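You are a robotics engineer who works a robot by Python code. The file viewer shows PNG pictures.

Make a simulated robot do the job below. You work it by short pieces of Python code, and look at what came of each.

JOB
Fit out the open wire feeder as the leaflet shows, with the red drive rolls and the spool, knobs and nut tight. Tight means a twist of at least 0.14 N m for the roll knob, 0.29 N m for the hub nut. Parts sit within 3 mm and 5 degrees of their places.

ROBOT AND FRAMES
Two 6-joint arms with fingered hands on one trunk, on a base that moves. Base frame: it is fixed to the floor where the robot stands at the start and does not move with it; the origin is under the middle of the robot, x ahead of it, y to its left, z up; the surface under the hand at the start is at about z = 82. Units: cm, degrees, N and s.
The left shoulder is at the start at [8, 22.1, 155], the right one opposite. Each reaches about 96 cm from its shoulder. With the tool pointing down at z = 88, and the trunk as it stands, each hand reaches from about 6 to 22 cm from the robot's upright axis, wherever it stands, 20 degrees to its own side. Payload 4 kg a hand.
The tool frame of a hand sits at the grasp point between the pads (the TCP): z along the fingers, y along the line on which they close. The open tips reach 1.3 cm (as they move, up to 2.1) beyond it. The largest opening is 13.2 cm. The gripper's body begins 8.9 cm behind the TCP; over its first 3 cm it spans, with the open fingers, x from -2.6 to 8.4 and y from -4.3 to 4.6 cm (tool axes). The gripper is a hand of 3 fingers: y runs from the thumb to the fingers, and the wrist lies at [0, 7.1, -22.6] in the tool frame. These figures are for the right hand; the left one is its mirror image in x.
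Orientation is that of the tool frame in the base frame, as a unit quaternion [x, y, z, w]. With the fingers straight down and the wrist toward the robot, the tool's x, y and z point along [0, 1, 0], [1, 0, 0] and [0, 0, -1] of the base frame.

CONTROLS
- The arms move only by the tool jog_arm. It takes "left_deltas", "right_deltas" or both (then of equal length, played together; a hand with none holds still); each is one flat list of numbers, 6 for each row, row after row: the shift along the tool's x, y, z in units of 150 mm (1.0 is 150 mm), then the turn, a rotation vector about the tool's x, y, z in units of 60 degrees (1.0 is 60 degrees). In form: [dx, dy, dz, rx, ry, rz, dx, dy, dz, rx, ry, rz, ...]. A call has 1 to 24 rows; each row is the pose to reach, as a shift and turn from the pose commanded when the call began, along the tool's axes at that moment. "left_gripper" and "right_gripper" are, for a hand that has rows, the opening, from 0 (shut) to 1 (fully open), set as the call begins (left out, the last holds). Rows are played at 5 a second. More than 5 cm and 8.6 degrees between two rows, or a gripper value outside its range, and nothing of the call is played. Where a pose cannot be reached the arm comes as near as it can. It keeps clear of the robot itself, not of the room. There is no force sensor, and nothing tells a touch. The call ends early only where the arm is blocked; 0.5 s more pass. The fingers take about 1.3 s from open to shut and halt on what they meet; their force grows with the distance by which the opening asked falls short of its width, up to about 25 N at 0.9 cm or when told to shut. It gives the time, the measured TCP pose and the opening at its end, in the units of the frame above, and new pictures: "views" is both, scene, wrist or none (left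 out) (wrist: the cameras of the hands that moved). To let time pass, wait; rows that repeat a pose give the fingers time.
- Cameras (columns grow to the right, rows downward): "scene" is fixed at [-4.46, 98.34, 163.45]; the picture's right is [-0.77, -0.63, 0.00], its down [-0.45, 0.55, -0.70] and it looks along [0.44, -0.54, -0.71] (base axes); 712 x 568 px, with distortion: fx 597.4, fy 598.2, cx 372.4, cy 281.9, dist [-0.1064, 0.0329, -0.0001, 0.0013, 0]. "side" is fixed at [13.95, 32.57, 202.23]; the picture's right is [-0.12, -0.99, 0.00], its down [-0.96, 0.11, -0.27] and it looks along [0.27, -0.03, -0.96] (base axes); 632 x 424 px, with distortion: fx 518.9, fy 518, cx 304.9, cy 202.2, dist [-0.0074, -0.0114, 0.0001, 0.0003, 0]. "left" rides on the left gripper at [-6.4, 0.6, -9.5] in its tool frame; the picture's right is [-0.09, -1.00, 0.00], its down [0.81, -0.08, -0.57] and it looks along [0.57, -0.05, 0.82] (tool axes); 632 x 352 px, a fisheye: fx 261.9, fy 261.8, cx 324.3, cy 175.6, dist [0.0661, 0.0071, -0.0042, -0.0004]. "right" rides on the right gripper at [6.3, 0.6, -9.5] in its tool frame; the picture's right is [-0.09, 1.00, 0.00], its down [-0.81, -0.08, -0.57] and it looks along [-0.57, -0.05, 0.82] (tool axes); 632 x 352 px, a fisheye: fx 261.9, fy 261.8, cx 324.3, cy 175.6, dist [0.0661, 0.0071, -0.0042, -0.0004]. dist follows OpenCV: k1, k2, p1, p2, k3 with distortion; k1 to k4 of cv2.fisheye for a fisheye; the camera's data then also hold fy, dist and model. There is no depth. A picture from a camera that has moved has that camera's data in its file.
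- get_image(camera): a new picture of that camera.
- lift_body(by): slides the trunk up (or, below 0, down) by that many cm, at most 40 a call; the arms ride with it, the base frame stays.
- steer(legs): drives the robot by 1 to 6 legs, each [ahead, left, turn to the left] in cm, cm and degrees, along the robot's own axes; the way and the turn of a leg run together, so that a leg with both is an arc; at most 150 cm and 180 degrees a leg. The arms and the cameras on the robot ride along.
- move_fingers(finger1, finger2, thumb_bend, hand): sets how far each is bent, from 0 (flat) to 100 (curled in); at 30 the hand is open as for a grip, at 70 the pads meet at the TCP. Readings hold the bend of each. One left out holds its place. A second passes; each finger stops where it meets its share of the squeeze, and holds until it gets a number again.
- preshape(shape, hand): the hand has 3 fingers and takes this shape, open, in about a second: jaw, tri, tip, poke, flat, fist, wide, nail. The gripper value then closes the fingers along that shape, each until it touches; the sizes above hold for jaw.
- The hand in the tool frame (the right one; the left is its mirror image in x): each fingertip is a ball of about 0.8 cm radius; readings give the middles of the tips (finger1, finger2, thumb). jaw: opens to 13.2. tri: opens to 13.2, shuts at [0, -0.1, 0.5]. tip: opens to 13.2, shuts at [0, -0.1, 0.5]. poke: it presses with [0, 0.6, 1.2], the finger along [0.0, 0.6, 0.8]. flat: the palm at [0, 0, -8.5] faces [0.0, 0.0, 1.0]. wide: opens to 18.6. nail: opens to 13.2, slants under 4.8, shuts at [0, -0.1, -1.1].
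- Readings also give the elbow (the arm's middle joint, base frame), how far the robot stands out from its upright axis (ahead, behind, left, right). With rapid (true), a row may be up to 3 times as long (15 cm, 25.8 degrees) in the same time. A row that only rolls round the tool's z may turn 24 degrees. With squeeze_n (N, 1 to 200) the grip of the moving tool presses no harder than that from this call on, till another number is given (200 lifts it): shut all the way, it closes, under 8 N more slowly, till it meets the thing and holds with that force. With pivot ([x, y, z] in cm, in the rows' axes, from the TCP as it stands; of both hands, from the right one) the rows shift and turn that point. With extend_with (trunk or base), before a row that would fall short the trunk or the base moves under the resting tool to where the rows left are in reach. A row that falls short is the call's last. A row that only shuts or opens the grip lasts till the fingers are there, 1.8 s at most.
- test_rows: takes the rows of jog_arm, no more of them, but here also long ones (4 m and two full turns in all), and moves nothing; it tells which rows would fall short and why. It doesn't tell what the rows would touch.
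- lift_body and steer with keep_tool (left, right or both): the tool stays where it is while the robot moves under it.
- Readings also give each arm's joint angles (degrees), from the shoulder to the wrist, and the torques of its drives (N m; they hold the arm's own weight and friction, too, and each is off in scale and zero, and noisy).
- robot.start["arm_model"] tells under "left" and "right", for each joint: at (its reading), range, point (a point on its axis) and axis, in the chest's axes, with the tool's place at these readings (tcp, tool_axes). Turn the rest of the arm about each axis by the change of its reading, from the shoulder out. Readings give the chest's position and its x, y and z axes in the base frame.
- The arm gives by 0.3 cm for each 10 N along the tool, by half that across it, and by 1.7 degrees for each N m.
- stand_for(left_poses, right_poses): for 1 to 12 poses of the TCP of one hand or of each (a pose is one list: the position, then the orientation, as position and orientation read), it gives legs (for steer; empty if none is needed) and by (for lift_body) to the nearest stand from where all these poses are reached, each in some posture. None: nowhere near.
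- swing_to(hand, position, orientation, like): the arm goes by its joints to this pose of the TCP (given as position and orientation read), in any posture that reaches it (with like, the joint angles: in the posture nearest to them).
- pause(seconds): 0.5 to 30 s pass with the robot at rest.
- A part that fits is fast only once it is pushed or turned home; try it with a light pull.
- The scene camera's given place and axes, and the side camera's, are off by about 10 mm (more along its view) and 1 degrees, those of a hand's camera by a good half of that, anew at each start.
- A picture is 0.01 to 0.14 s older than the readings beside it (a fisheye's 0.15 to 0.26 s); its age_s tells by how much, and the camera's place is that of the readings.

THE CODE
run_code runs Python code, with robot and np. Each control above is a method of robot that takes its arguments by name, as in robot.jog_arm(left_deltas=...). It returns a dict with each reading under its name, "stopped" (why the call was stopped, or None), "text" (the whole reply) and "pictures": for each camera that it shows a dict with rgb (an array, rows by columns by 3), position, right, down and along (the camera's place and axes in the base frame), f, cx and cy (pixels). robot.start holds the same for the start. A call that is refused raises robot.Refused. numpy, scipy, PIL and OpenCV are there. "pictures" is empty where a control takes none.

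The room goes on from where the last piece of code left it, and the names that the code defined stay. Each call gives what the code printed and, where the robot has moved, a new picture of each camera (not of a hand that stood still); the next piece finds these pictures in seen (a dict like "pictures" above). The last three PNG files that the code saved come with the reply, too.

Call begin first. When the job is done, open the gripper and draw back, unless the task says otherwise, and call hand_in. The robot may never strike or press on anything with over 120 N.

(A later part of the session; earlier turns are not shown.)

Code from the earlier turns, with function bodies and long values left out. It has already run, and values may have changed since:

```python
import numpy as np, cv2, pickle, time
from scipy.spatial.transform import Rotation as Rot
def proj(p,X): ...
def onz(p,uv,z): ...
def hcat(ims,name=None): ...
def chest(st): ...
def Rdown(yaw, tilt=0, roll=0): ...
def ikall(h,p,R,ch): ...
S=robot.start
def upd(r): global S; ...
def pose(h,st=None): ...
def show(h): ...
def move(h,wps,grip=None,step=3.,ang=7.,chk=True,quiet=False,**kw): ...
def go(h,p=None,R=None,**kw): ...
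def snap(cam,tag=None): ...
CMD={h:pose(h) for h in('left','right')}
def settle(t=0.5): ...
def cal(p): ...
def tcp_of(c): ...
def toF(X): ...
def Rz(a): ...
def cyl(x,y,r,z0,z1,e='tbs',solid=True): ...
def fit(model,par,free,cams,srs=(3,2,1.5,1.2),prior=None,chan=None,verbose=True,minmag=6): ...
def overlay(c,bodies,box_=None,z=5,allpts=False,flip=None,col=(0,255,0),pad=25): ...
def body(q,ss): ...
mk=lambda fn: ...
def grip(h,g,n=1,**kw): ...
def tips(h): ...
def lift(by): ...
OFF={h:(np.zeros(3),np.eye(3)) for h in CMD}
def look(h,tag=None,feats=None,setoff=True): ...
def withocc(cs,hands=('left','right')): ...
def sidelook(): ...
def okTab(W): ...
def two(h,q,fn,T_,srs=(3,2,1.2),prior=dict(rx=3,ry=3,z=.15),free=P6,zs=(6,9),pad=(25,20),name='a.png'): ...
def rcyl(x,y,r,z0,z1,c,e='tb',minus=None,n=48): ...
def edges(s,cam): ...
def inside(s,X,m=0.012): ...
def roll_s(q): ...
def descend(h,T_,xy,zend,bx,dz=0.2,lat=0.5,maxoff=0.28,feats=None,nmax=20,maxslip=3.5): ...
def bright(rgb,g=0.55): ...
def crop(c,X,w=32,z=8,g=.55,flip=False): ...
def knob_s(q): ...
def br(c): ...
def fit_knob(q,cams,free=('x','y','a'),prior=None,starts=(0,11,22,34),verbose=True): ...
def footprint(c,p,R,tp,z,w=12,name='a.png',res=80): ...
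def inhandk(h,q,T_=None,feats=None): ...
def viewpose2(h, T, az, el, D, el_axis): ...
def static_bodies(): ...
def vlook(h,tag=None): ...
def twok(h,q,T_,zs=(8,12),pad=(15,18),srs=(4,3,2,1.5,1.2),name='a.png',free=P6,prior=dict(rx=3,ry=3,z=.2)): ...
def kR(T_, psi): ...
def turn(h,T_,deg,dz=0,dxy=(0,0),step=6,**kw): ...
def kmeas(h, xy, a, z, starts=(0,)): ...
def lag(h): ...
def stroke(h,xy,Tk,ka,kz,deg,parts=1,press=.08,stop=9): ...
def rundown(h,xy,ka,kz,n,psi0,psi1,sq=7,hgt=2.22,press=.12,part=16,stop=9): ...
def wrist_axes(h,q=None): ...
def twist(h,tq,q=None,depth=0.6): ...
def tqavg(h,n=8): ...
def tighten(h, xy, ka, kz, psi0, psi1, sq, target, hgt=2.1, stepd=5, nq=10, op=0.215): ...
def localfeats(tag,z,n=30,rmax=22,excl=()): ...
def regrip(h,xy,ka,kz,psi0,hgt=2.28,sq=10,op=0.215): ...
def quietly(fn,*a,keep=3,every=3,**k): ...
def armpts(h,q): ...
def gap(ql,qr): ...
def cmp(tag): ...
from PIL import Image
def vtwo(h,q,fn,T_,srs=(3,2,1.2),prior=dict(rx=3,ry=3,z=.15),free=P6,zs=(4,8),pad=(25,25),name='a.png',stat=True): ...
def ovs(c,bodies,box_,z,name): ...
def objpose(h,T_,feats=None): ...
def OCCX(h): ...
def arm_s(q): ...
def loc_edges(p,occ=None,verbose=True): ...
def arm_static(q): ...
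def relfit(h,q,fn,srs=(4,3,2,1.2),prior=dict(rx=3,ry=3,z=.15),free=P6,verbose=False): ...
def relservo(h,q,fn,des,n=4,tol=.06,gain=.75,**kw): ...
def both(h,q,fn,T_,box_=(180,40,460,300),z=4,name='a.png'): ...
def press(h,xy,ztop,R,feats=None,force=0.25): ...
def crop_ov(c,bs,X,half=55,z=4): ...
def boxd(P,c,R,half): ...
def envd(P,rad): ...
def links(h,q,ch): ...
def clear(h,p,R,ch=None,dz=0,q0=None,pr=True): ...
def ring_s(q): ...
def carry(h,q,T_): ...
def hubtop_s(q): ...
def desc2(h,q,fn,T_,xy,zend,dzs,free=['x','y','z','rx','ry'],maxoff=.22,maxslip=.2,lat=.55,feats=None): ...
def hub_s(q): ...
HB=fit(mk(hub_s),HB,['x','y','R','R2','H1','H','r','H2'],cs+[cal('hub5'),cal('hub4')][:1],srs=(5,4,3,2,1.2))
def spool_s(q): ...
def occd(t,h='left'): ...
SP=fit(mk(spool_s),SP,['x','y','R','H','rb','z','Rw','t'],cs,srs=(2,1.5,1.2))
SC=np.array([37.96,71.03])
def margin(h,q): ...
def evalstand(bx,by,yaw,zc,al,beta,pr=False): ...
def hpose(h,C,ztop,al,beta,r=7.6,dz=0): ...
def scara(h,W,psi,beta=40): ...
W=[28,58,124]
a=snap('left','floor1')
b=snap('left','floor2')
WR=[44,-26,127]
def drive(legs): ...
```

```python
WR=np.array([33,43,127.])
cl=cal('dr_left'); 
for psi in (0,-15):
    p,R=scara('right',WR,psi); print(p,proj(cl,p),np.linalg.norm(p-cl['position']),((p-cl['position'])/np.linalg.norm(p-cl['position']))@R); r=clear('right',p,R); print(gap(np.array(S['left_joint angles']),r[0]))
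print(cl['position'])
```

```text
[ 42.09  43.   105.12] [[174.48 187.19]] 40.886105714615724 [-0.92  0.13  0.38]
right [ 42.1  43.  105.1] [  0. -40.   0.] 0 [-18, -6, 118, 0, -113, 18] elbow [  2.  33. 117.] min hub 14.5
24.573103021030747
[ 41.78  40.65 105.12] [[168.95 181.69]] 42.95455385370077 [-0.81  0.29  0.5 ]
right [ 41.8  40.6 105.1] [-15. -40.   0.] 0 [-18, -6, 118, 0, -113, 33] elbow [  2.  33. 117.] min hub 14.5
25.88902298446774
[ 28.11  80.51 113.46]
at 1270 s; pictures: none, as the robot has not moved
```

```python
def toolplane(c,xp,y0=-9,y1=9,z0=-9,z1=3,res=50):
    t=tcp_of(c); ys=np.arange(y0,y1,1/res); zs=np.arange(z0,z1,1/res); Y,Z=np.meshgrid(ys,zs)
    X=t[0]+np.c_[np.full(Y.size,xp),Y.ravel(),Z.ravel()]@t[1].T; u=proj(c,X).astype(np.float32)
    im=cv2.remap(np.asarray(br(c)['rgb']),u[:,0].reshape(Y.shape),u[:,1].reshape(Y.shape),cv2.INTER_CUBIC).copy()
    for y in range(int(y0),int(y1)+1):
        cv2.line(im,(int((y-y0)*res),0),(int((y-y0)*res),im.shape[0]),(255,255,0) if y==0 else (255,255,255),1); cv2.putText(im,str(y),(int((y-y0)*res)+2,12),0,.45,(255,0,0),1)
    for z in range(int(z0),int(z1)+1):
        cv2.line(im,(0,int((z-z0)*res)),(im.shape[1],int((z-z0)*res)),(255,255,0) if z==0 else (255,255,255),1); cv2.putText(im,str(z),(2,int((z-z0)*res)-2),0,.45,(255,0,0),1)
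    return im
ims=[]
for g in (0.3,0.15,0.0):
    grip('left',g,n=1,squeeze_n=8); settle(1.0); tips('left'); snap('left','fg%d'%int(g*100)); c=cal('fg%d'%int(g*100))
    ims.append(np.hstack([toolplane(c,0,-8,1,-8,3,45),toolplane(c,-1.2,-1,8,-8,3,45)]))
Image.fromarray(np.vstack(ims)).save('a.png')
```

```text
left jaw w 4.02 bend [58.0, 58.0, 58.0] tips [[-1.23, 2.83, 0.51], [1.19, 2.75, 0.47], [0.04, -2.93, 0.39]]
left jaw w 1.91 bend [64.0, 64.0, 64.0] tips [[-1.19, 1.72, 0.61], [1.17, 1.74, 0.49], [0.04, -1.92, 0.44]]
left jaw w 0.02 bend [72.0, 72.0, 70.0] tips [[-1.19, 0.25, 0.55], [1.27, 0.46, 0.42], [0.03, -0.25, 0.31]]
at 1277 s; pictures: scene, left, side, a.png
```

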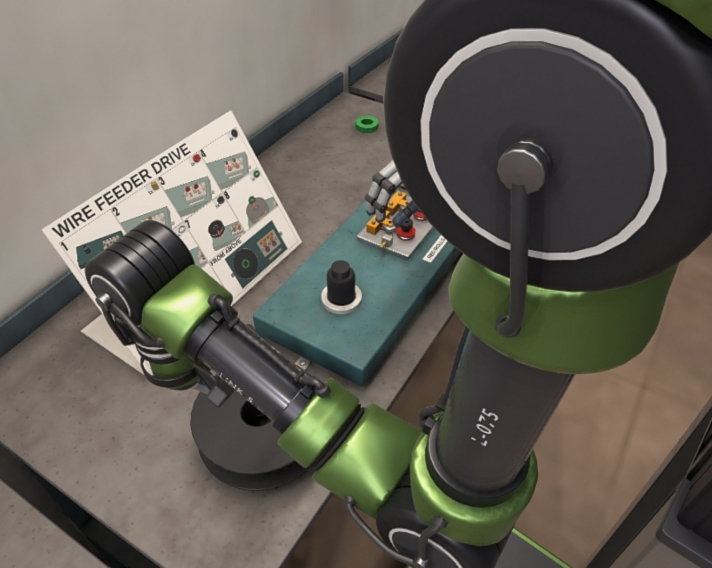

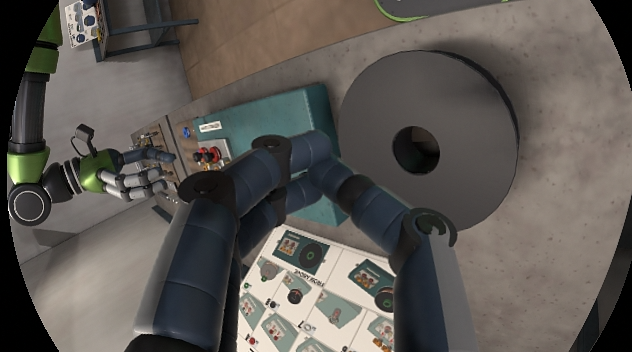

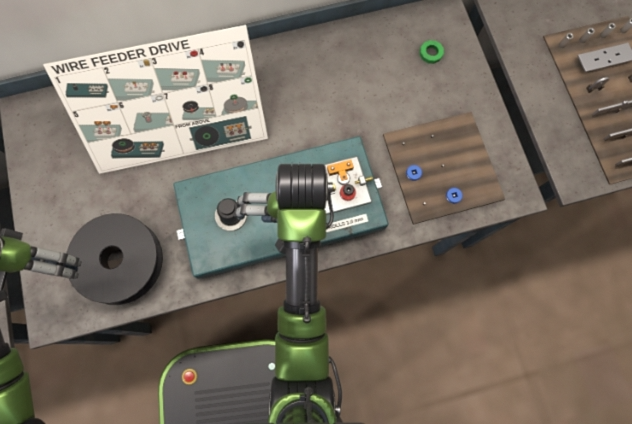

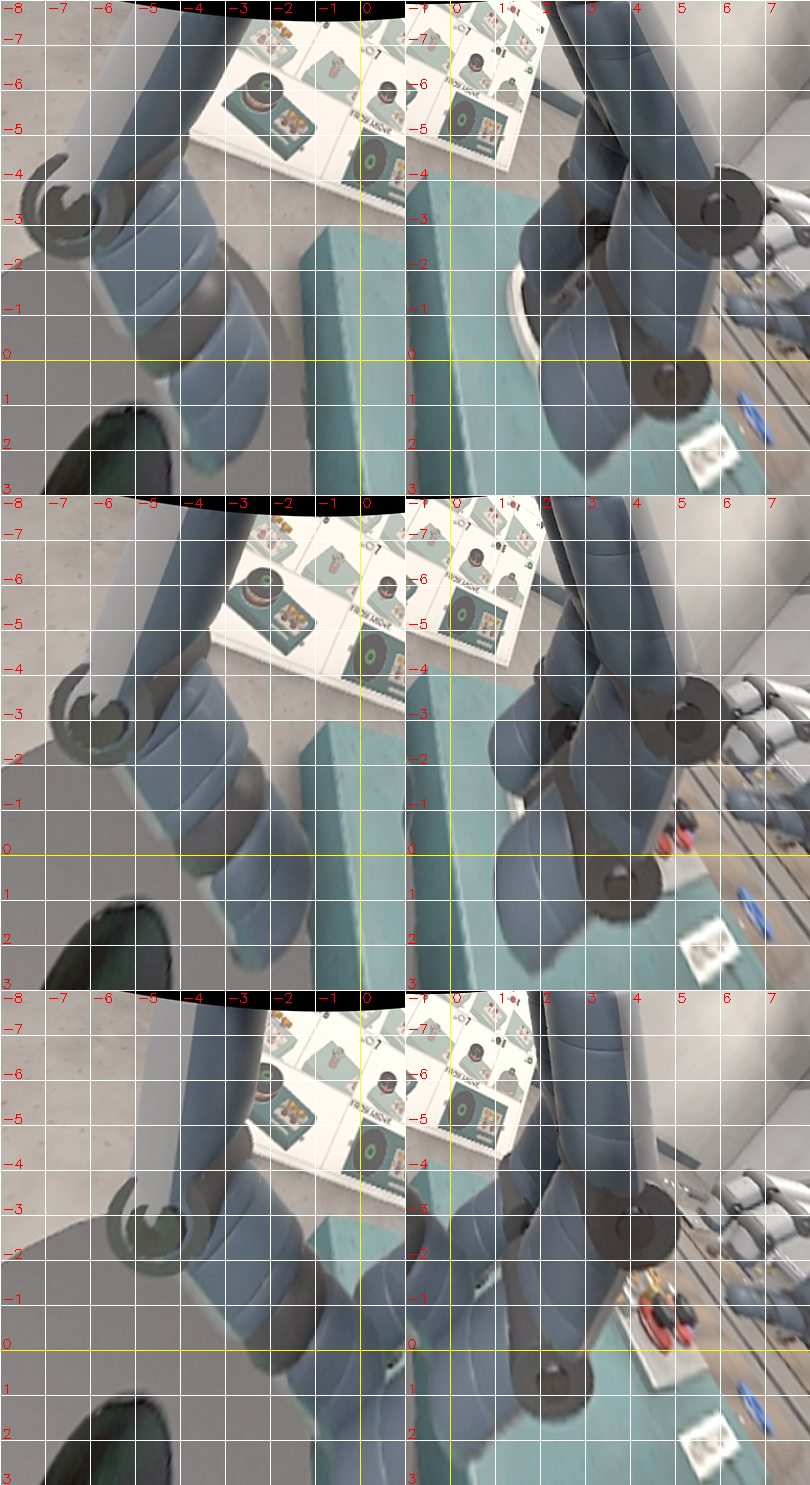

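```python
AL,BE=70,45
print(evalstand(-5.89,55,0,155.02,AL,BE,True))
def move2(wl,wr,gl=None,gr=None,step=1.5,ang=5,quiet=False,**kw):
    # wl, wr: lists of (p,R) commanded waypoints, equal in number
    rows={'left':[],'right':[]}; cur={h:CMD[h] for h in CMD}; W_={'left':wl,'right':wr}
    for k in range(len(wl)):
        n=1
        for h in rows:
            p,R=W_[h][k]; n=max(n,int(np.ceil(np.linalg.norm(np.array(p)-cur[h][0])/step-1e-6)),int(np.ceil(np.degrees(Rot.from_matrix(R@cur[h][1].T).magnitude())/ang-1e-6)))
        for h in rows:
            p,R=W_[h][k]; p=np.array(p,float); rv=Rot.from_matrix(R@cur[h][1].T).as_rotvec()
            for i in range(1,n+1): rows[h].append((cur[h][0]+(p-cur[h][0])*i/n,Rot.from_rotvec(rv*i/n).as_matrix()@cur[h][1]))
            cur[h]=(p,R)
    ch=chest(S)
    for h in rows:
        q0=np.array(S[h+'_joint angles'])
        for p,R in rows[h][::3]+rows[h][-1:]:
            qs=[x for x in ikall(h,p,R,ch) if x[5]<0]
            if not qs or np.abs(qs[0]-q0).max()>40 or margin(h,qs[0])<0.5: raise RuntimeError('ik %s %s'%(h,p))
            q0=qs[0]
    N=len(rows['left'])
    for s in range(0,N,24):
        a={}
        for h in rows:
            p0,R0=CMD[h]; a[h+'_deltas']=[float(v) for p,R in rows[h][s:s+24] for v in np.r_[R0.T@(p-p0)/15,np.degrees(Rot.from_matrix(R0.T@R).as_rotvec())/60]]
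        if gl is not None and s==0: a['left_gripper']=gl
        if gr is not None and s==0: a['right_gripper']=gr
        r=upd(robot.jog_arm(**a,**kw))
        for h in rows: CMD[h]=rows[h][min(s+24,N)-1]
        if r['stopped']: print('STOPPED',r['stopped']); raise RuntimeError('stopped')
    if not quiet:
        for h in rows: show(h)
def cmd_for(h,p,R): return (np.array(p,float)-OFF[h][0],OFF[h][1].T@R)
for h in CMD:
    t=pose(h); OFF[h]=(t[0]-CMD[h][0],np.eye(3))
ZT=89.26
move('left',[cmd_for('left',*hpose('left',SC,ZT,AL,BE,r=11,dz=12)),cmd_for('left',*hpose('left',SC,ZT,AL,BE,r=11,dz=5))],grip=0.25,squeeze_n=8)
move('right',[cmd_for('right',*hpose('right',SC,ZT,AL,BE,r=13,dz=14)),cmd_for('right',*hpose('right',SC,ZT,AL,BE,r=11,dz=5))],grip=0.25,squeeze_n=8); settle()
def sptop_s(q):
    a=cyl(0,0,q['R'],q['H']-q['t'],q['H'],'t'); b=cyl(0,0,q['rb'],0,q['H'],'t',False); a['n']=120; b['n']=60; return [a,b]
SP.update(rx=0,ry=0)
out=[]
for h in('left','right'):
    p=snap(h,'last_'+h); c=cal('last_'+h); cc=withocc([c]); q_=fit(mk(sptop_s),SP,['x','y','z'],cc,srs=(5,3,2,1.2)); q_=fit(mk(sptop_s),q_,['x','y','z','rx','ry','rb'],cc,srs=(2,1.2))
    out.append(overlay(br(cc[0]),mk(sptop_s)(q_),box_=(0,0,632,352),z=2,flip=False))
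hcat(out[:1],'a.png'); hcat(out[1:],'b.png')
```

```text
left [40.6 78.2 89.3] [-110.  -45.    0.] 0 [15, 11, 70, 4, -84, -126] elbow [ 12.  80. 119.] min spool 3.0
left [ 40.6  78.2 102. ] [-110.  -45.    0.] 0 [15, 10, 93, 4, -106, -124] elbow [ 11.  80. 119.] min spool 15.4
left [ 47.6  51.4 102. ] [-110.  -45.    0.] 0 [-17, 22, 76, 5, -98, -92] elbow [ 18.  72. 122.] min hub 13.4
left [47.6 51.4 93.4] [-110.  -45.    0.] 0 [-17, 24, 59, 5, -83, -93] elbow [ 19.  72. 122.] min spool 7.5
right [35.4 63.9 89.3] [ 70. -45.   0.] 0 [-35, -2, 85, 3, -80, -36] elbow [  4.  34. 117.] min spool 3.0
right [ 35.4  63.9 102. ] [ 70. -45.   0.] 0 [-35, -2, 107, 3, -101, -35] elbow [  4.  34. 117.] min spool 15.4
right [ 42.4  37.1 102. ] [ 70. -45.   0.] 0 [9, 0, 106, 5, -104, -78] elbow [  5.  32. 118.] min parts 12.6
right [42.4 37.1 93.4] [ 70. -45.   0.] 0 [9, -1, 92, 5, -90, -79] elbow [  5.  32. 118.] min parts 4.1
(np.float64(8.870764679468394), np.float64(80.06840723974798))
left t1280.7 p [41.88 81.47 94.25] ypr [-110.1   -45.09   -0.27] w 3.36 | meas-cmd [0.01 0.76 0.56] [-0.02  0.21 -0.29] q [18.5, 12.3, 0.0, 77.6, 3.9, -93.0, -128.5]
right t1283.9 p [34.21 60.7  94.31] ypr [ 69.78 -45.05   0.03] w 3.3 | meas-cmd [-0.04 -0.01 -0.3 ] [ 0.05  0.   -0.2 ] q [-31.5, -7.5, 0.0, 100.5, 3.1, -89.0, -38.3]
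fit n 122 med 0.32 x=37.814(0.012) y=70.917(0.016) z=83.793(0.015)
fit n 125 med 0.12 x=37.831(0.011) y=70.826(0.030) z=83.756(0.016) rx=-0.378(0.095) ry=0.054(0.102) rb=2.562(0.008)
fit n 105 med 0.31 x=38.118(0.016) y=71.003(0.014) z=83.689(0.018)
fit n 104 med 0.21 x=38.178(0.030) y=71.023(0.024) z=83.655(0.020) rx=-0.096(0.110) ry=-0.427(0.145) rb=2.607(0.010)
at 1284 s; pictures: scene, right, left, side, a.png, b.png
```

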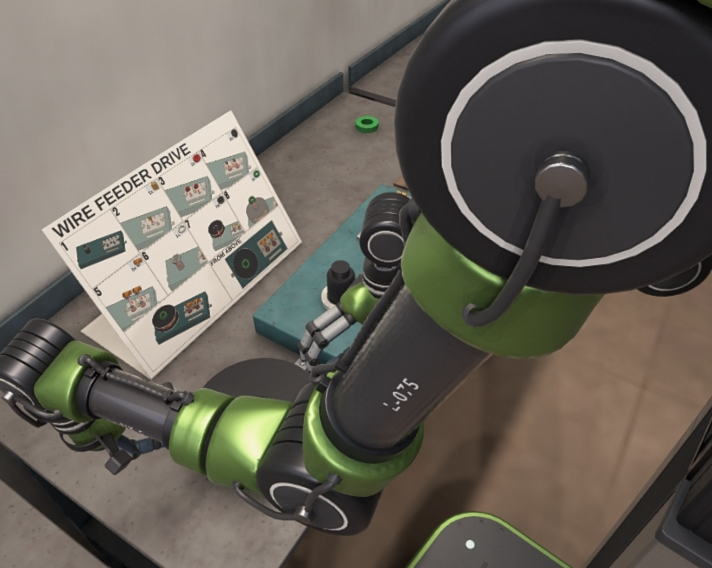

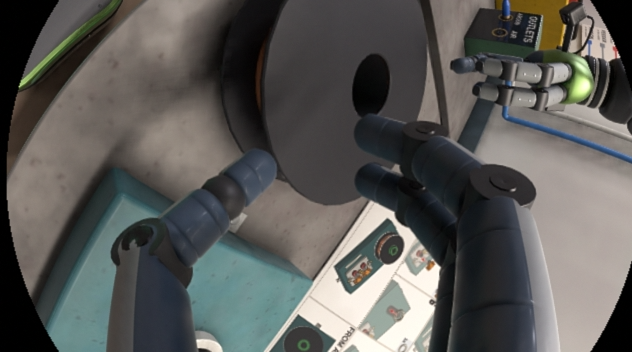

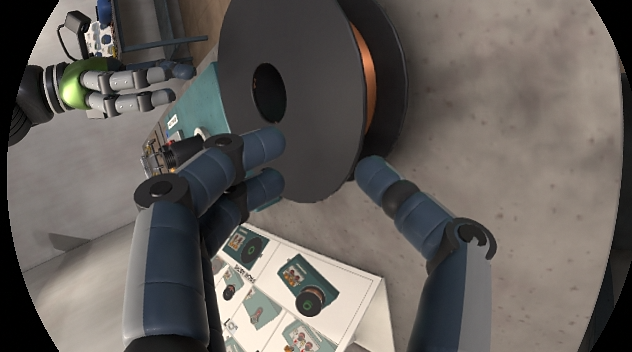

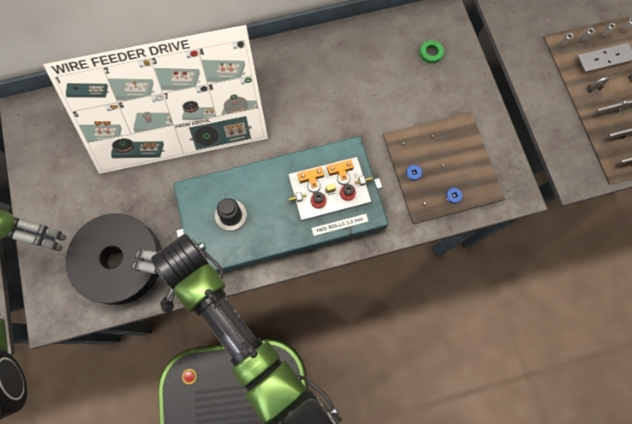

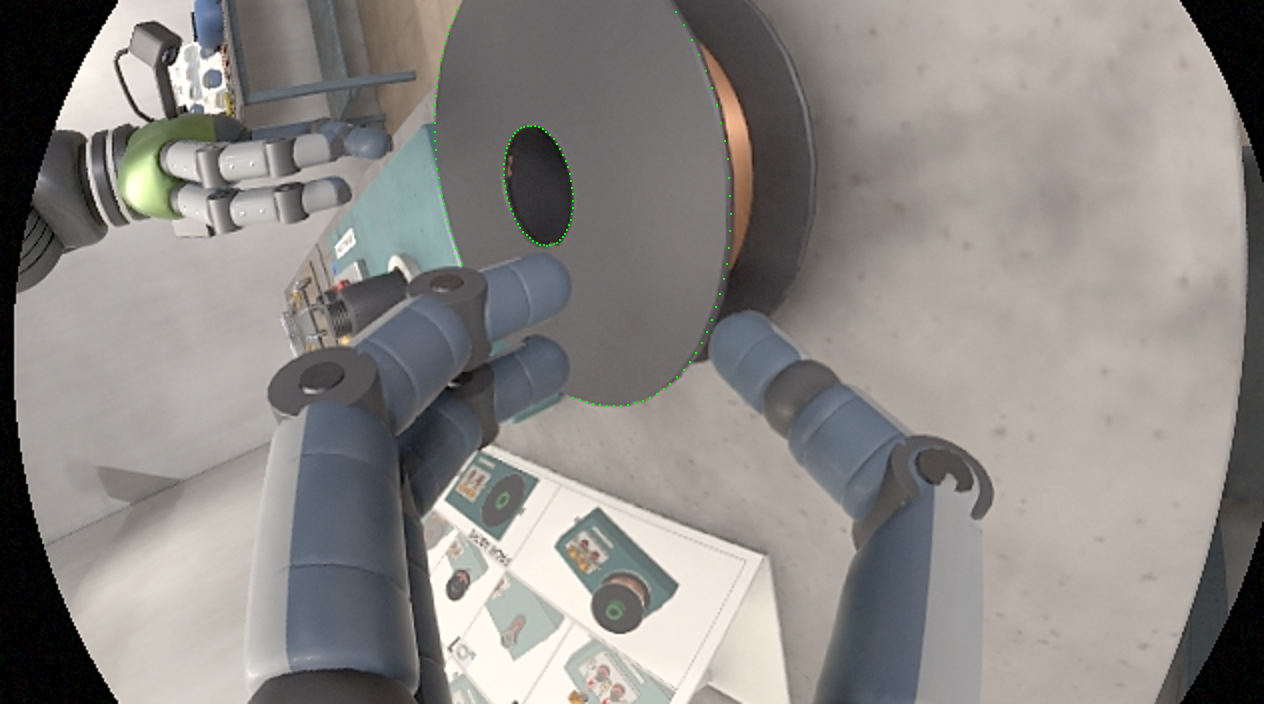

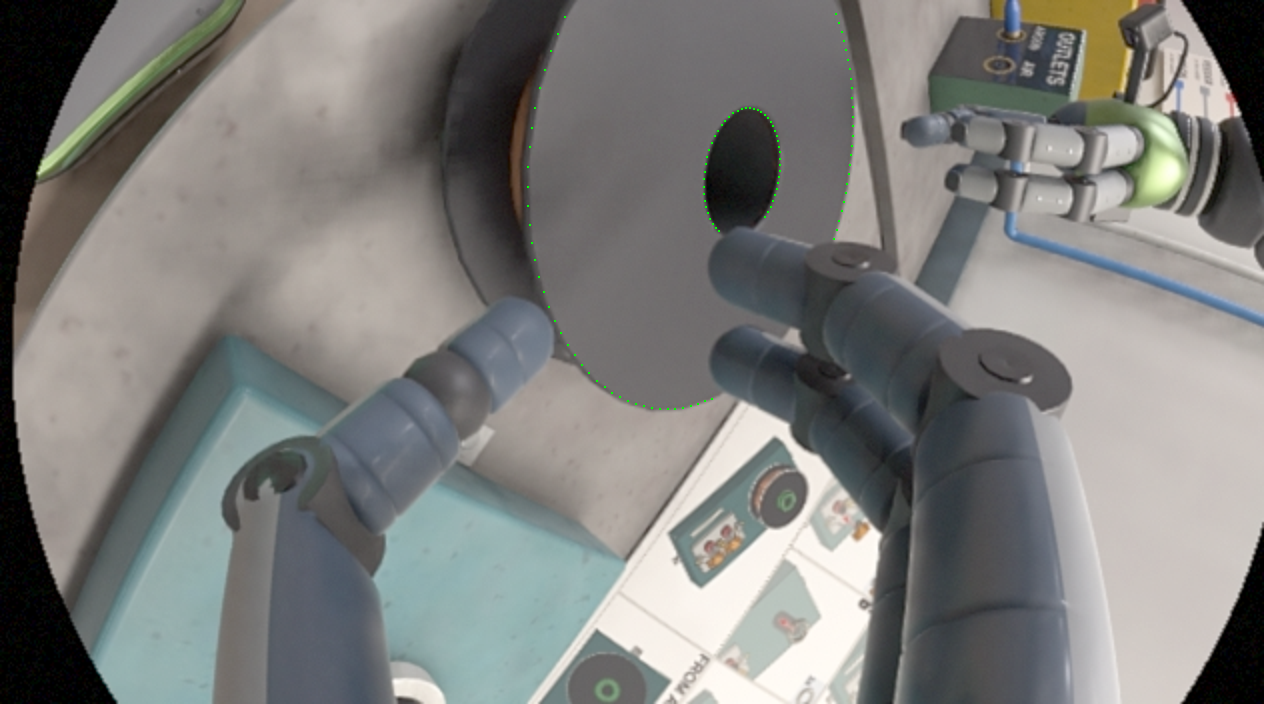

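```python
c=cal('last_right'); E=onz(c,np.array([[245,390],[620,562]])/2,86.88); print('feeder edge F',[toF(e) for e in E])
def thumbpts(p,R,w):
    s=w/2+.87; P=np.array([[0,-s,.42],[0,-s-1.35,-1.1],[0,-4.7-(w-1.9)*.22,-4.2]]); return p+P@R.T
for r in(11,10.1,7.7):
    P=thumbpts(*hpose('right',SC,ZT,AL,BE,r=r,dz=.3),3.3); print(r,[(round(toF(x)[1],1),round(x[2]-k,1)) for x,k in zip(P,(.85,1.0,1.15))])
def sprel(h,q=None,free=['x','y','z'],srs=(4,2.5,1.2),verbose=False):
    # spool top centre relative to the TCP in (inward, sideways, up)
    snap(h,'last_'+h); c=cal('last_'+h); cc=withocc([c]); q=fit(mk(sptop_s),q or SP,free,cc,srs=srs,verbose=verbose)
    t=tcp_of(c); o,R,_=body(q,[]); top=o+R[:,2]*q['H']; a=np.radians(AL+(180 if h=='left' else 0)); B=np.array([[np.cos(a),-np.sin(a),0],[np.sin(a),np.cos(a),0],[0,0,1]])
    return (top-t[0])@B,B,q,cc
def spservo(h,des,n=3,tol=.12,gain=.8):
    for i in range(n+1):
        v,B,q_,cc=sprel(h); e=v-np.array(des); print(' ',h,i,v,'spool',np.array([q_['x'],q_['y'],q_['z']]))
        if np.abs(e).max()<tol or i==n: break
        go(h,CMD[h][0]+B@e*gain,quiet=True,step=.8,chk=False); settle()
    return cc,q_
out=[]
for h in('left','right'):
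    spservo(h,(10.7,0,-2.6),n=1,gain=1)
    cc,q_=spservo(h,(10.1,0,-.35),n=3,gain=.85); tips(h)
    out.append(overlay(br(cc[0]),mk(sptop_s)(q_),box_=(130,0,530,300),z=3,flip=False))
hcat(out[:1],'a.png'); hcat(out[1:],'b.png')
```

```text
feeder edge F [array([-11.5 ,  34.71,  -1.21]), array([ 9.87, 34.73, -1.21])]
11 [(np.float64(40.1), np.float64(86.6)), (np.float64(38.3), np.float64(86.6)), (np.float64(35.7), np.float64(87.8))]
10.1 [(np.float64(40.9), np.float64(86.6)), (np.float64(39.1), np.float64(86.6)), (np.float64(36.4), np.float64(87.8))]
7.7 [(np.float64(43.0), np.float64(86.6)), (np.float64(41.2), np.float64(86.6)), (np.float64(38.5), np.float64(87.8))]
  left 0 [11.31 -0.11 -4.92] spool [37.81 70.92 83.8 ]
  left 1 [10.39 -0.17 -2.51] spool [37.74 71.18 83.94]
  left 0 [10.39 -0.17 -2.51] spool [37.75 71.18 83.93]
  left 1 [10.21  0.2  -0.72] spool [37.9  71.05 83.88]
  left 2 [ 9.92 -0.29 -0.33] spool [37.66 71.16 83.93]
  left 3 [10.27  0.22 -0.45] spool [37.94 70.97 83.63]
left jaw w 3.36 bend [60.0, 60.0, 60.0] tips [[-1.23, 2.43, 0.52], [1.17, 2.34, 0.47], [0.0, -2.64, 0.35]]
  right 0 [11.15 -0.16 -5.09] spool [38.12 71.01 83.68]
  right 1 [10.56  0.09 -2.53] spool [38.09 71.03 83.68]
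  right 0 [10.56  0.09 -2.53] spool [38.09 71.03 83.68]
  right 1 [10.15 -0.05 -0.54] spool [38.05 71.05 83.66]
  right 2 [10.06  0.04 -0.32] spool [38.2  70.95 83.76]
right jaw w 3.3 bend [60.0, 60.0, 60.0] tips [[1.2, 2.51, 0.49], [-1.13, 2.39, 0.4], [-0.02, -2.52, 0.38]]
at 1295 s; pictures: scene, right, left, side, a.png, b.png
```

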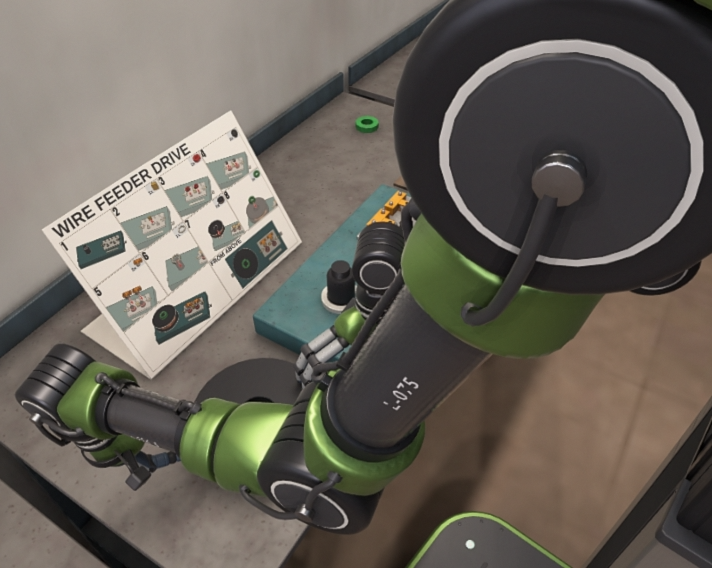

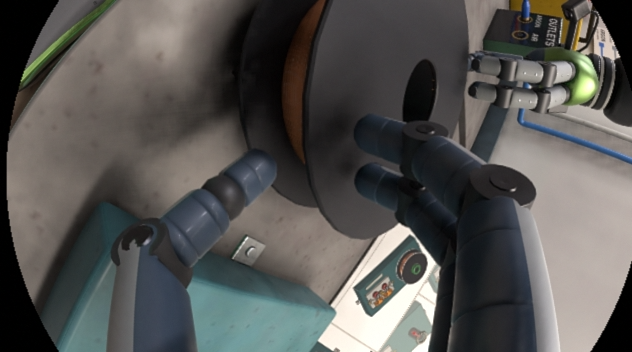

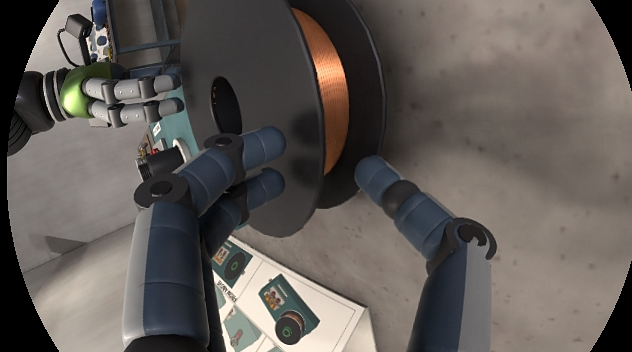

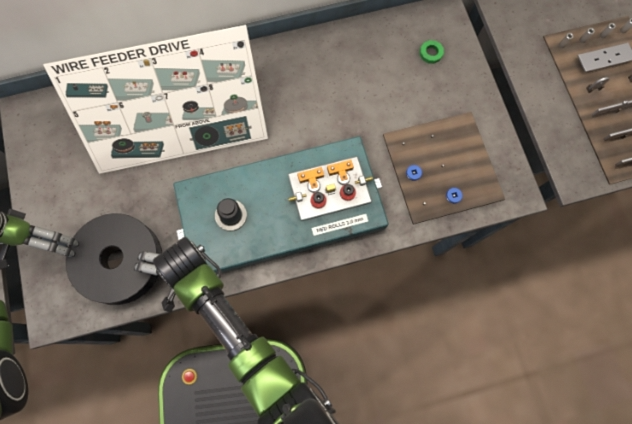

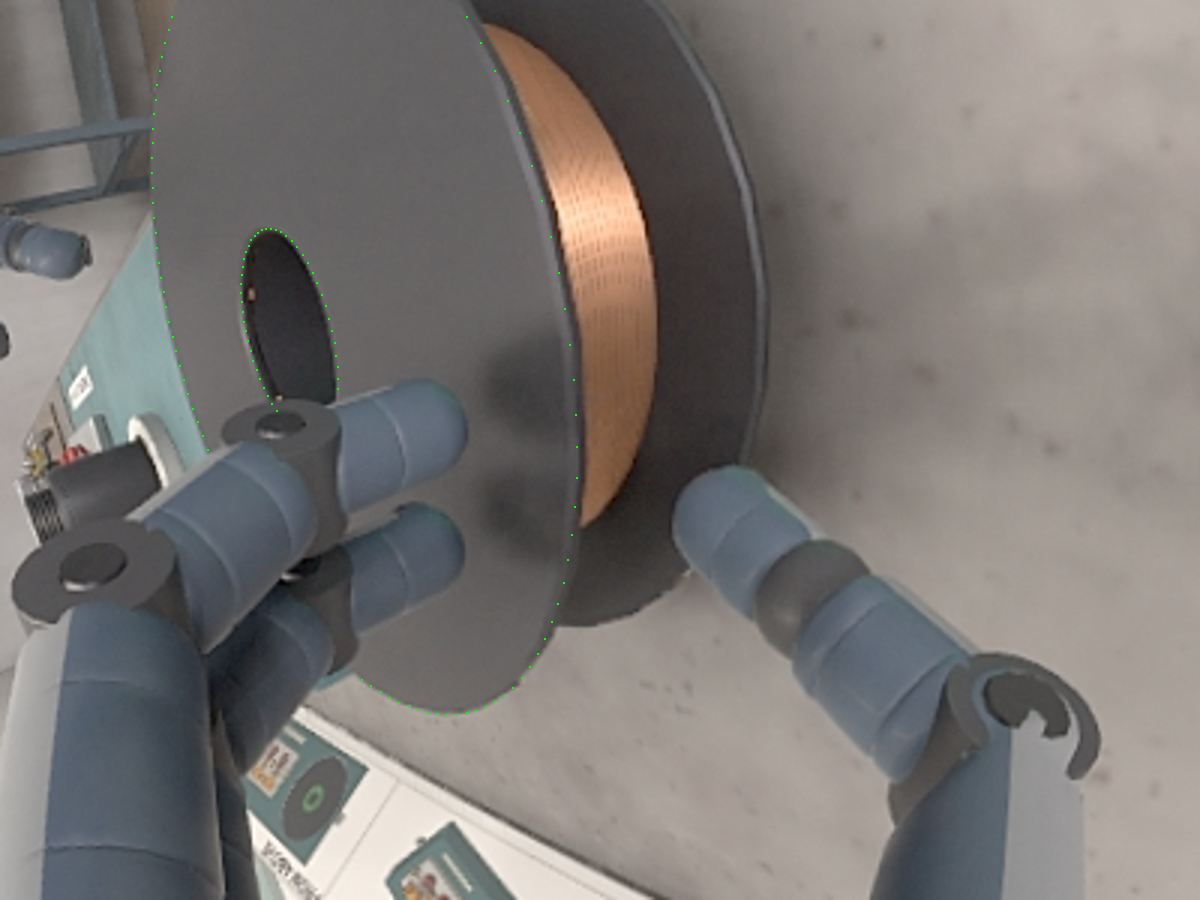

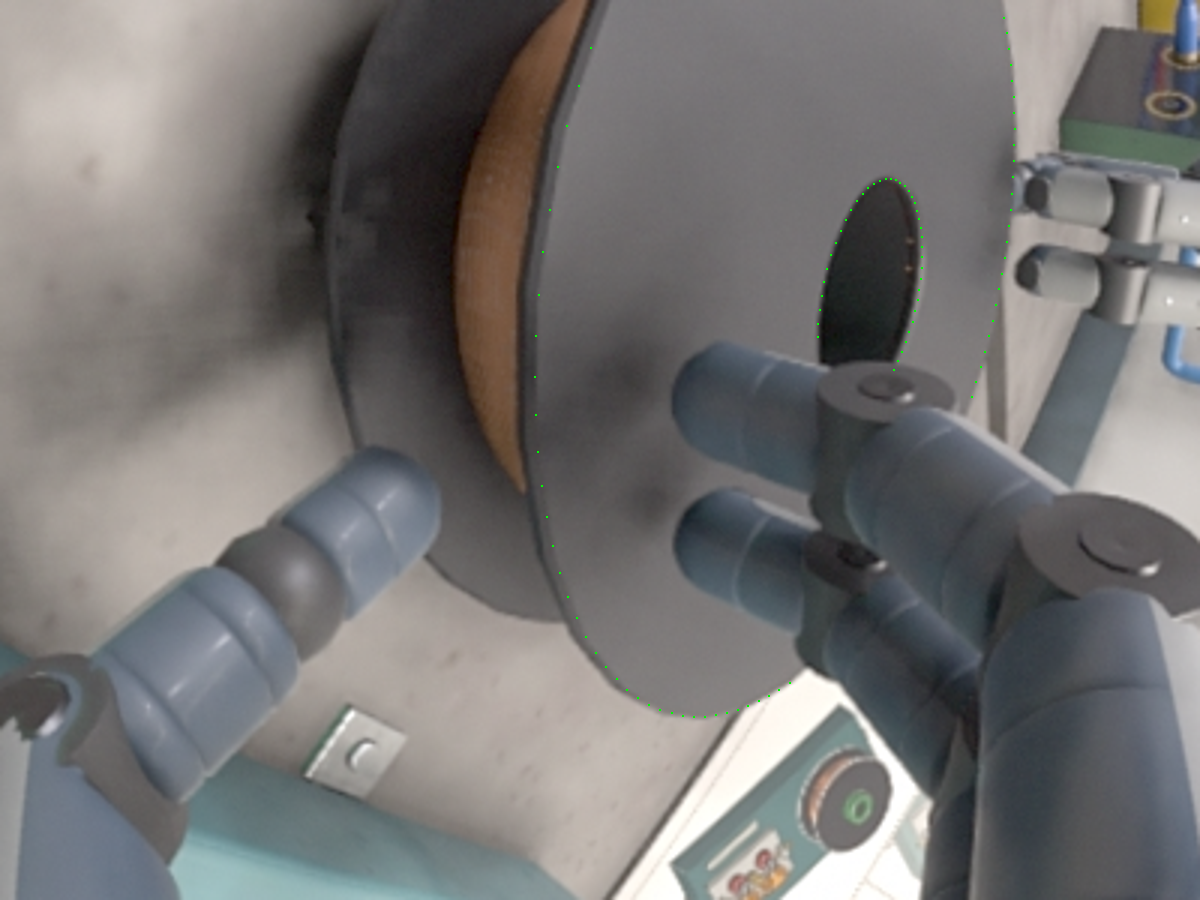

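```python
def sprel(h,q=None,free=['x','y','z','rx','ry'],srs=(4,2.5,1.2),verbose=False):
    snap(h,'last_'+h); c=cal('last_'+h); cc=withocc([c]); q=fit(mk(sptop_s),q or SP,['x','y','z'],cc,srs=srs[:2],verbose=False); q=fit(mk(sptop_s),q,free,cc,srs=srs[1:],verbose=verbose,prior=dict(rx=1,ry=1))
    t=tcp_of(c); o,R,_=body(q,[]); top=o+R[:,2]*q['H']; n=R[:,2]
    d=t[1][:,1]+t[1][:,2]; d=d-n*(d@n); d/=np.linalg.norm(d); B=np.c_[d,np.cross(n,d),n]
    return (top-t[0])@B,B,q,cc
out=[]
for h in('left','right'):
    cc,q_=spservo(h,(8.6,0,-.3),n=1,gain=.9)
    cc,q_=spservo(h,(7.8,0,-.3),n=3,gain=.65,tol=.15); tips(h); print(q_['rx'],q_['ry'])
    out.append(overlay(br(cc[0]),mk(sptop_s)(q_),box_=(130,0,530,300),z=3,flip=False))
hcat(out[:1],'a.png'); hcat(out[1:],'b.png')
TQ0={h:tqavg(h,6)[0] for h in CMD}; print(TQ0)
```

```text
left 0 [10.33  0.24 -0.56] spool [37.96 70.86 83.61]
  left 1 [ 8.78 -0.12 -0.45] spool [38.01 70.87 83.76]
  left 0 [ 8.78 -0.12 -0.45] spool [38.01 70.87 83.75]
  left 1 [ 8.04  0.06 -0.26] spool [38.01 70.82 83.8 ]
  left 2 [ 7.83  0.   -0.29] spool [37.93 70.82 83.82]
left jaw w 3.36 bend [60.0, 60.0, 60.0] tips [[-1.23, 2.43, 0.52], [1.17, 2.34, 0.47], [0.0, -2.64, 0.35]]
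-0.8713343689183742 -0.24340833976784707
  right 0 [ 9.95  0.1  -0.23] spool [38.07 70.81 83.74]
  right 1 [ 8.74 -0.02 -0.5 ] spool [38.03 70.97 83.77]
  right 0 [ 8.74 -0.01 -0.49] spool [38.02 70.97 83.77]
  right 1 [ 8.23 -0.02 -0.27] spool [38.05 70.86 83.83]
  right 2 [ 7.75  0.02 -0.48] spool [38.05 70.91 83.89]
  right 3 [ 7.85 -0.02 -0.42] spool [38.13 71.05 83.76]
right jaw w 3.3 bend [60.0, 60.0, 60.0] tips [[1.2, 2.51, 0.49], [-1.13, 2.39, 0.4], [-0.02, -2.52, 0.38]]
0.3126532940613724 -0.0778228978528756
{'left': array([ 2.92, 11.1 , -3.01,  7.5 ,  0.04, -0.01, -0.34]), 'right': array([-1.16,  7.96, -0.47,  7.  ,  0.22,  0.54,  0.09])}
at 1310 s; pictures: scene, right, left, side, a.png, b.png
```

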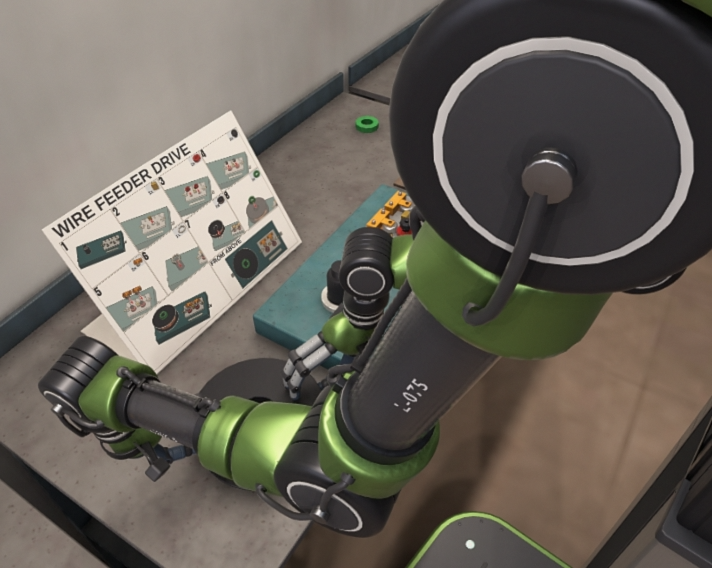

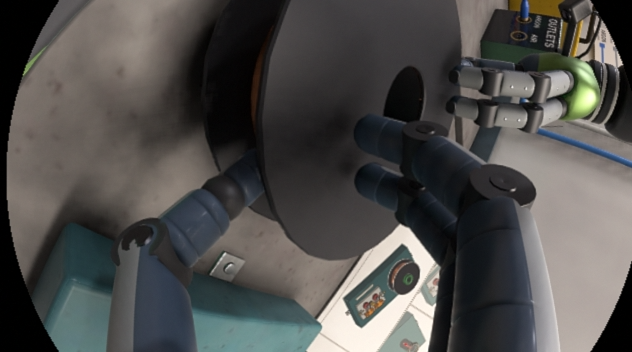

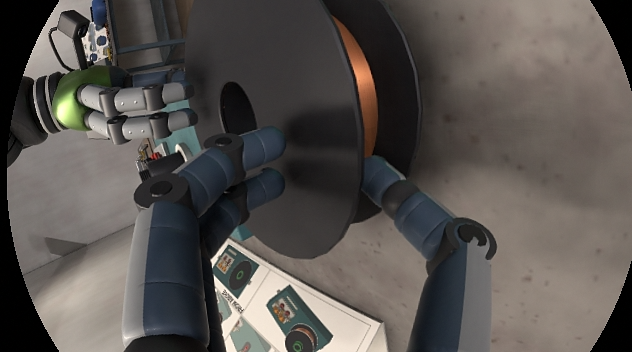

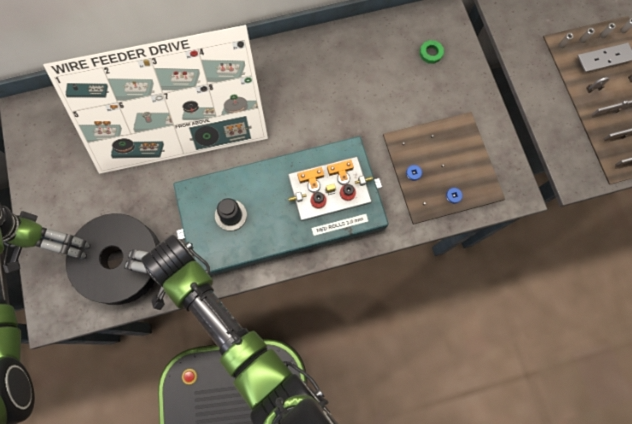

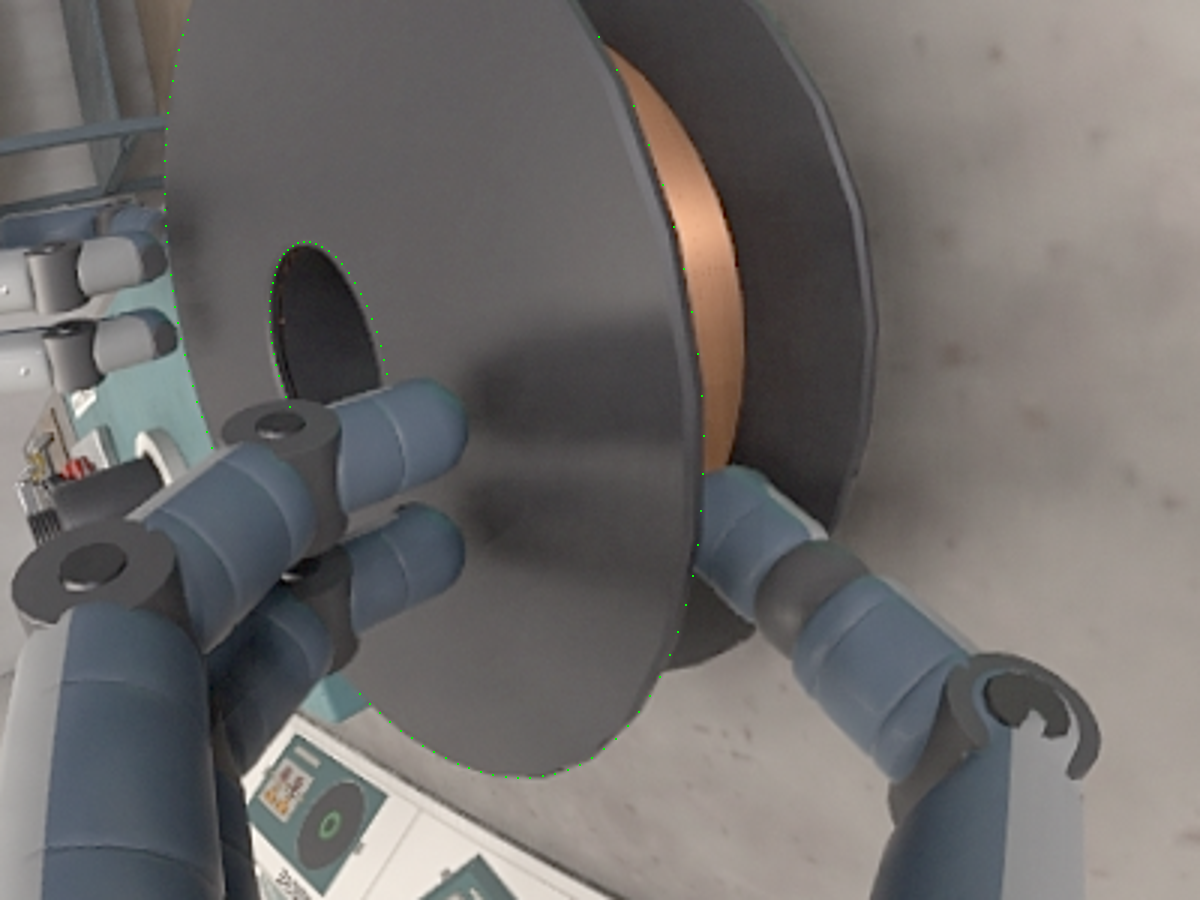

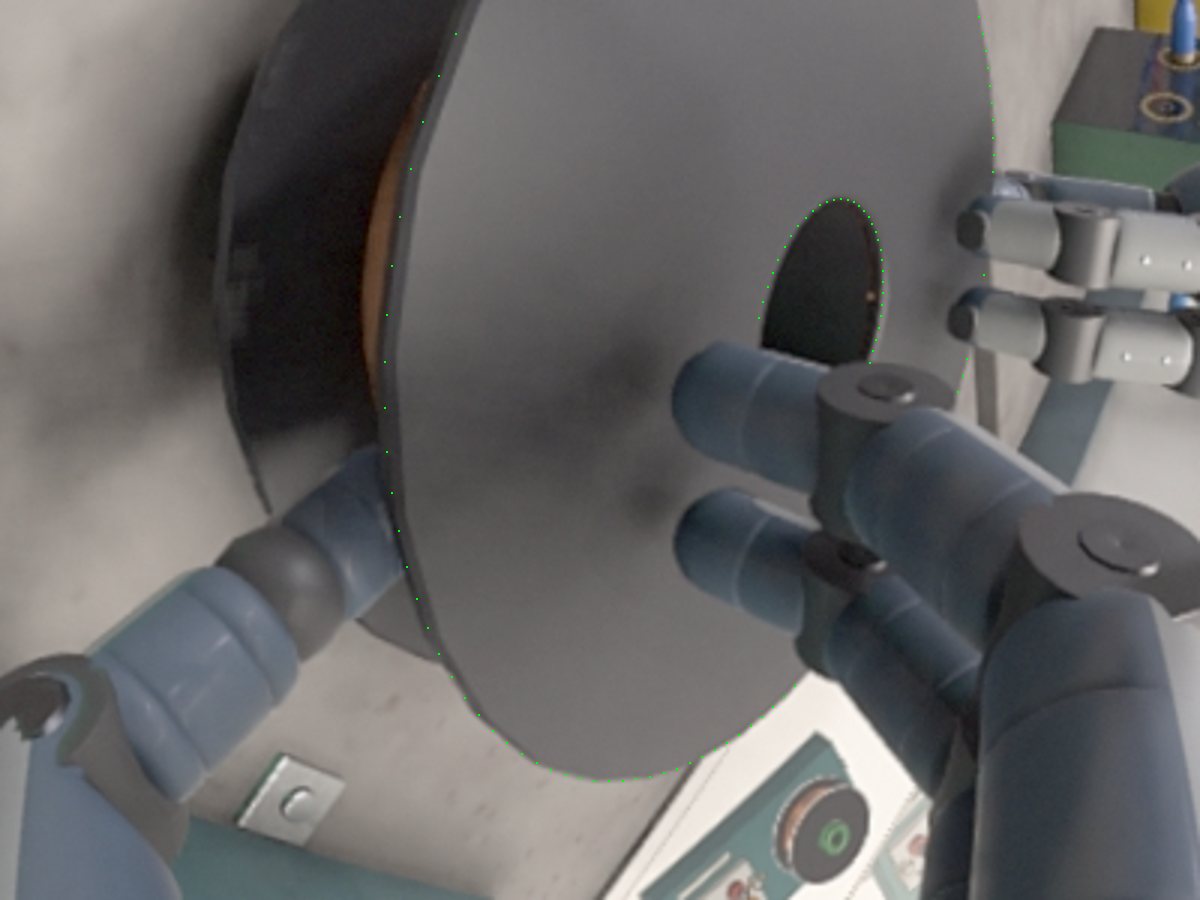

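```python
DL=np.array([np.cos(np.radians(AL+180)),np.sin(np.radians(AL+180)),0]); DR=-DL
def d2(dl,dr=None,**kw):
    dr=dl if dr is None else dr
    move2([(CMD['left'][0]+dl,CMD['left'][1])],[(CMD['right'][0]+dr,CMD['right'][1])],quiet=True,**kw)
def grip2(g,sq=None):
    a=dict(left_deltas=[0.]*6,right_deltas=[0.]*6,left_gripper=g,right_gripper=g)
    if sq: a['squeeze_n']=sq
    upd(robot.jog_arm(**a))
def status():
    for h in('left','right'):
        v,B,q_,cc=sprel(h,SPc); print(' ',h,'rel',v,'spool',np.array([q_['x'],q_['y'],q_['z']]),'tilt %.1f %.1f'%(q_['rx'],q_['ry']),'w',S[h+'_gripper_width'],'tips y',[t[1] for t in S[h+'_fingertips']],'dtq',(np.array(S[h+'_joint torques'])-TQ0[h])[[0,1,3,4,5,6]].round(1),'sag %.2f'%(pose(h)[0][2]-CMD[h][0][2]))
SPc=dict(SP)
d2(DL*.2,DR*.2); settle()
grip2(0.16,8); settle(); status()
grip2(0.0,8); settle(1.0); status()
for i in range(3):
    d2(np.array([0,0,.3])); settle(); status()
```

```text
left rel [ 7.72 -0.02 -0.34] spool [37.87 70.75 83.83] tilt -1.1 -0.1 w 2.02 tips y [1.79, 1.81, -2.01] dtq [-1.  -0.4 -0.2  0.  -0.   0. ] sag 0.50
  right rel [ 7.7  -0.02 -0.39] spool [38.24 70.95 83.78] tilt 0.3 -0.1 w 2.08 tips y [1.93, 1.81, -1.96] dtq [-0.4 -0.1  0.3  0.   0.  -0.1] sag -0.20
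  left rel [ 7.68 -0.03 -0.36] spool [37.93 70.85 83.83] tilt -0.9 -0.3 w 1.45 tips y [1.51, 1.5, -1.51] dtq [ 0.3 -1.4 -1.4 -0.9  0.  -0.2] sag 0.54
  right rel [ 7.79 -0.04 -0.47] spool [38.03 71.05 83.78] tilt 0.4 -0.1 w 1.19 tips y [1.2, 1.24, -1.73] dtq [ 0.2 -1.7 -1.7 -0.5 -0.4  0.2] sag -0.14
  left rel [ 7.66  0.01 -0.48] spool [37.95 70.85 83.79] tilt -0.9 -0.1 w 1.4 tips y [1.29, 1.27, -1.68] dtq [-0.2  2.1  1.   0.2 -0.2  0.1] sag 0.41
  right rel [ 7.73 -0.03 -0.54] spool [38.11 71.02 83.84] tilt 0.4 -0.2 w 1.2 tips y [0.98, 1.1, -1.78] dtq [ 0.3  2.8  1.8  0.1  0.3 -0. ] sag -0.34
  left rel [ 7.66  0.04 -0.62] spool [37.97 70.88 83.88] tilt -0.9 0.4 w 1.28 tips y [1.03, 1.09, -1.79] dtq [-0.4  3.9  2.7  0.9 -0.7 -0.1] sag 0.24
  right rel [ 7.71  0.02 -0.68] spool [38.14 71.03 83.87] tilt 0.4 0.4 w 1.19 tips y [0.84, 0.76, -2.09] dtq [-0.2  5.1  4.4  0.6  0.9  0. ] sag -0.52
  left rel [ 7.75  0.15 -0.73] spool [38.18 70.87 83.92] tilt -0.0 -0.9 w 1.32 tips y [1.05, 1.09, -1.79] dtq [-0.1  3.8  2.8  0.8 -0.6 -0. ] sag 0.18
  right rel [ 7.7   0.04 -0.7 ] spool [38.09 71.01 84.06] tilt 0.3 0.3 w 1.18 tips y [0.84, 0.76, -2.09] dtq [-0.1  5.4  4.6  0.6  0.9 -0. ] sag -0.45
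at 1320 s; pictures: scene, right, left, side
```

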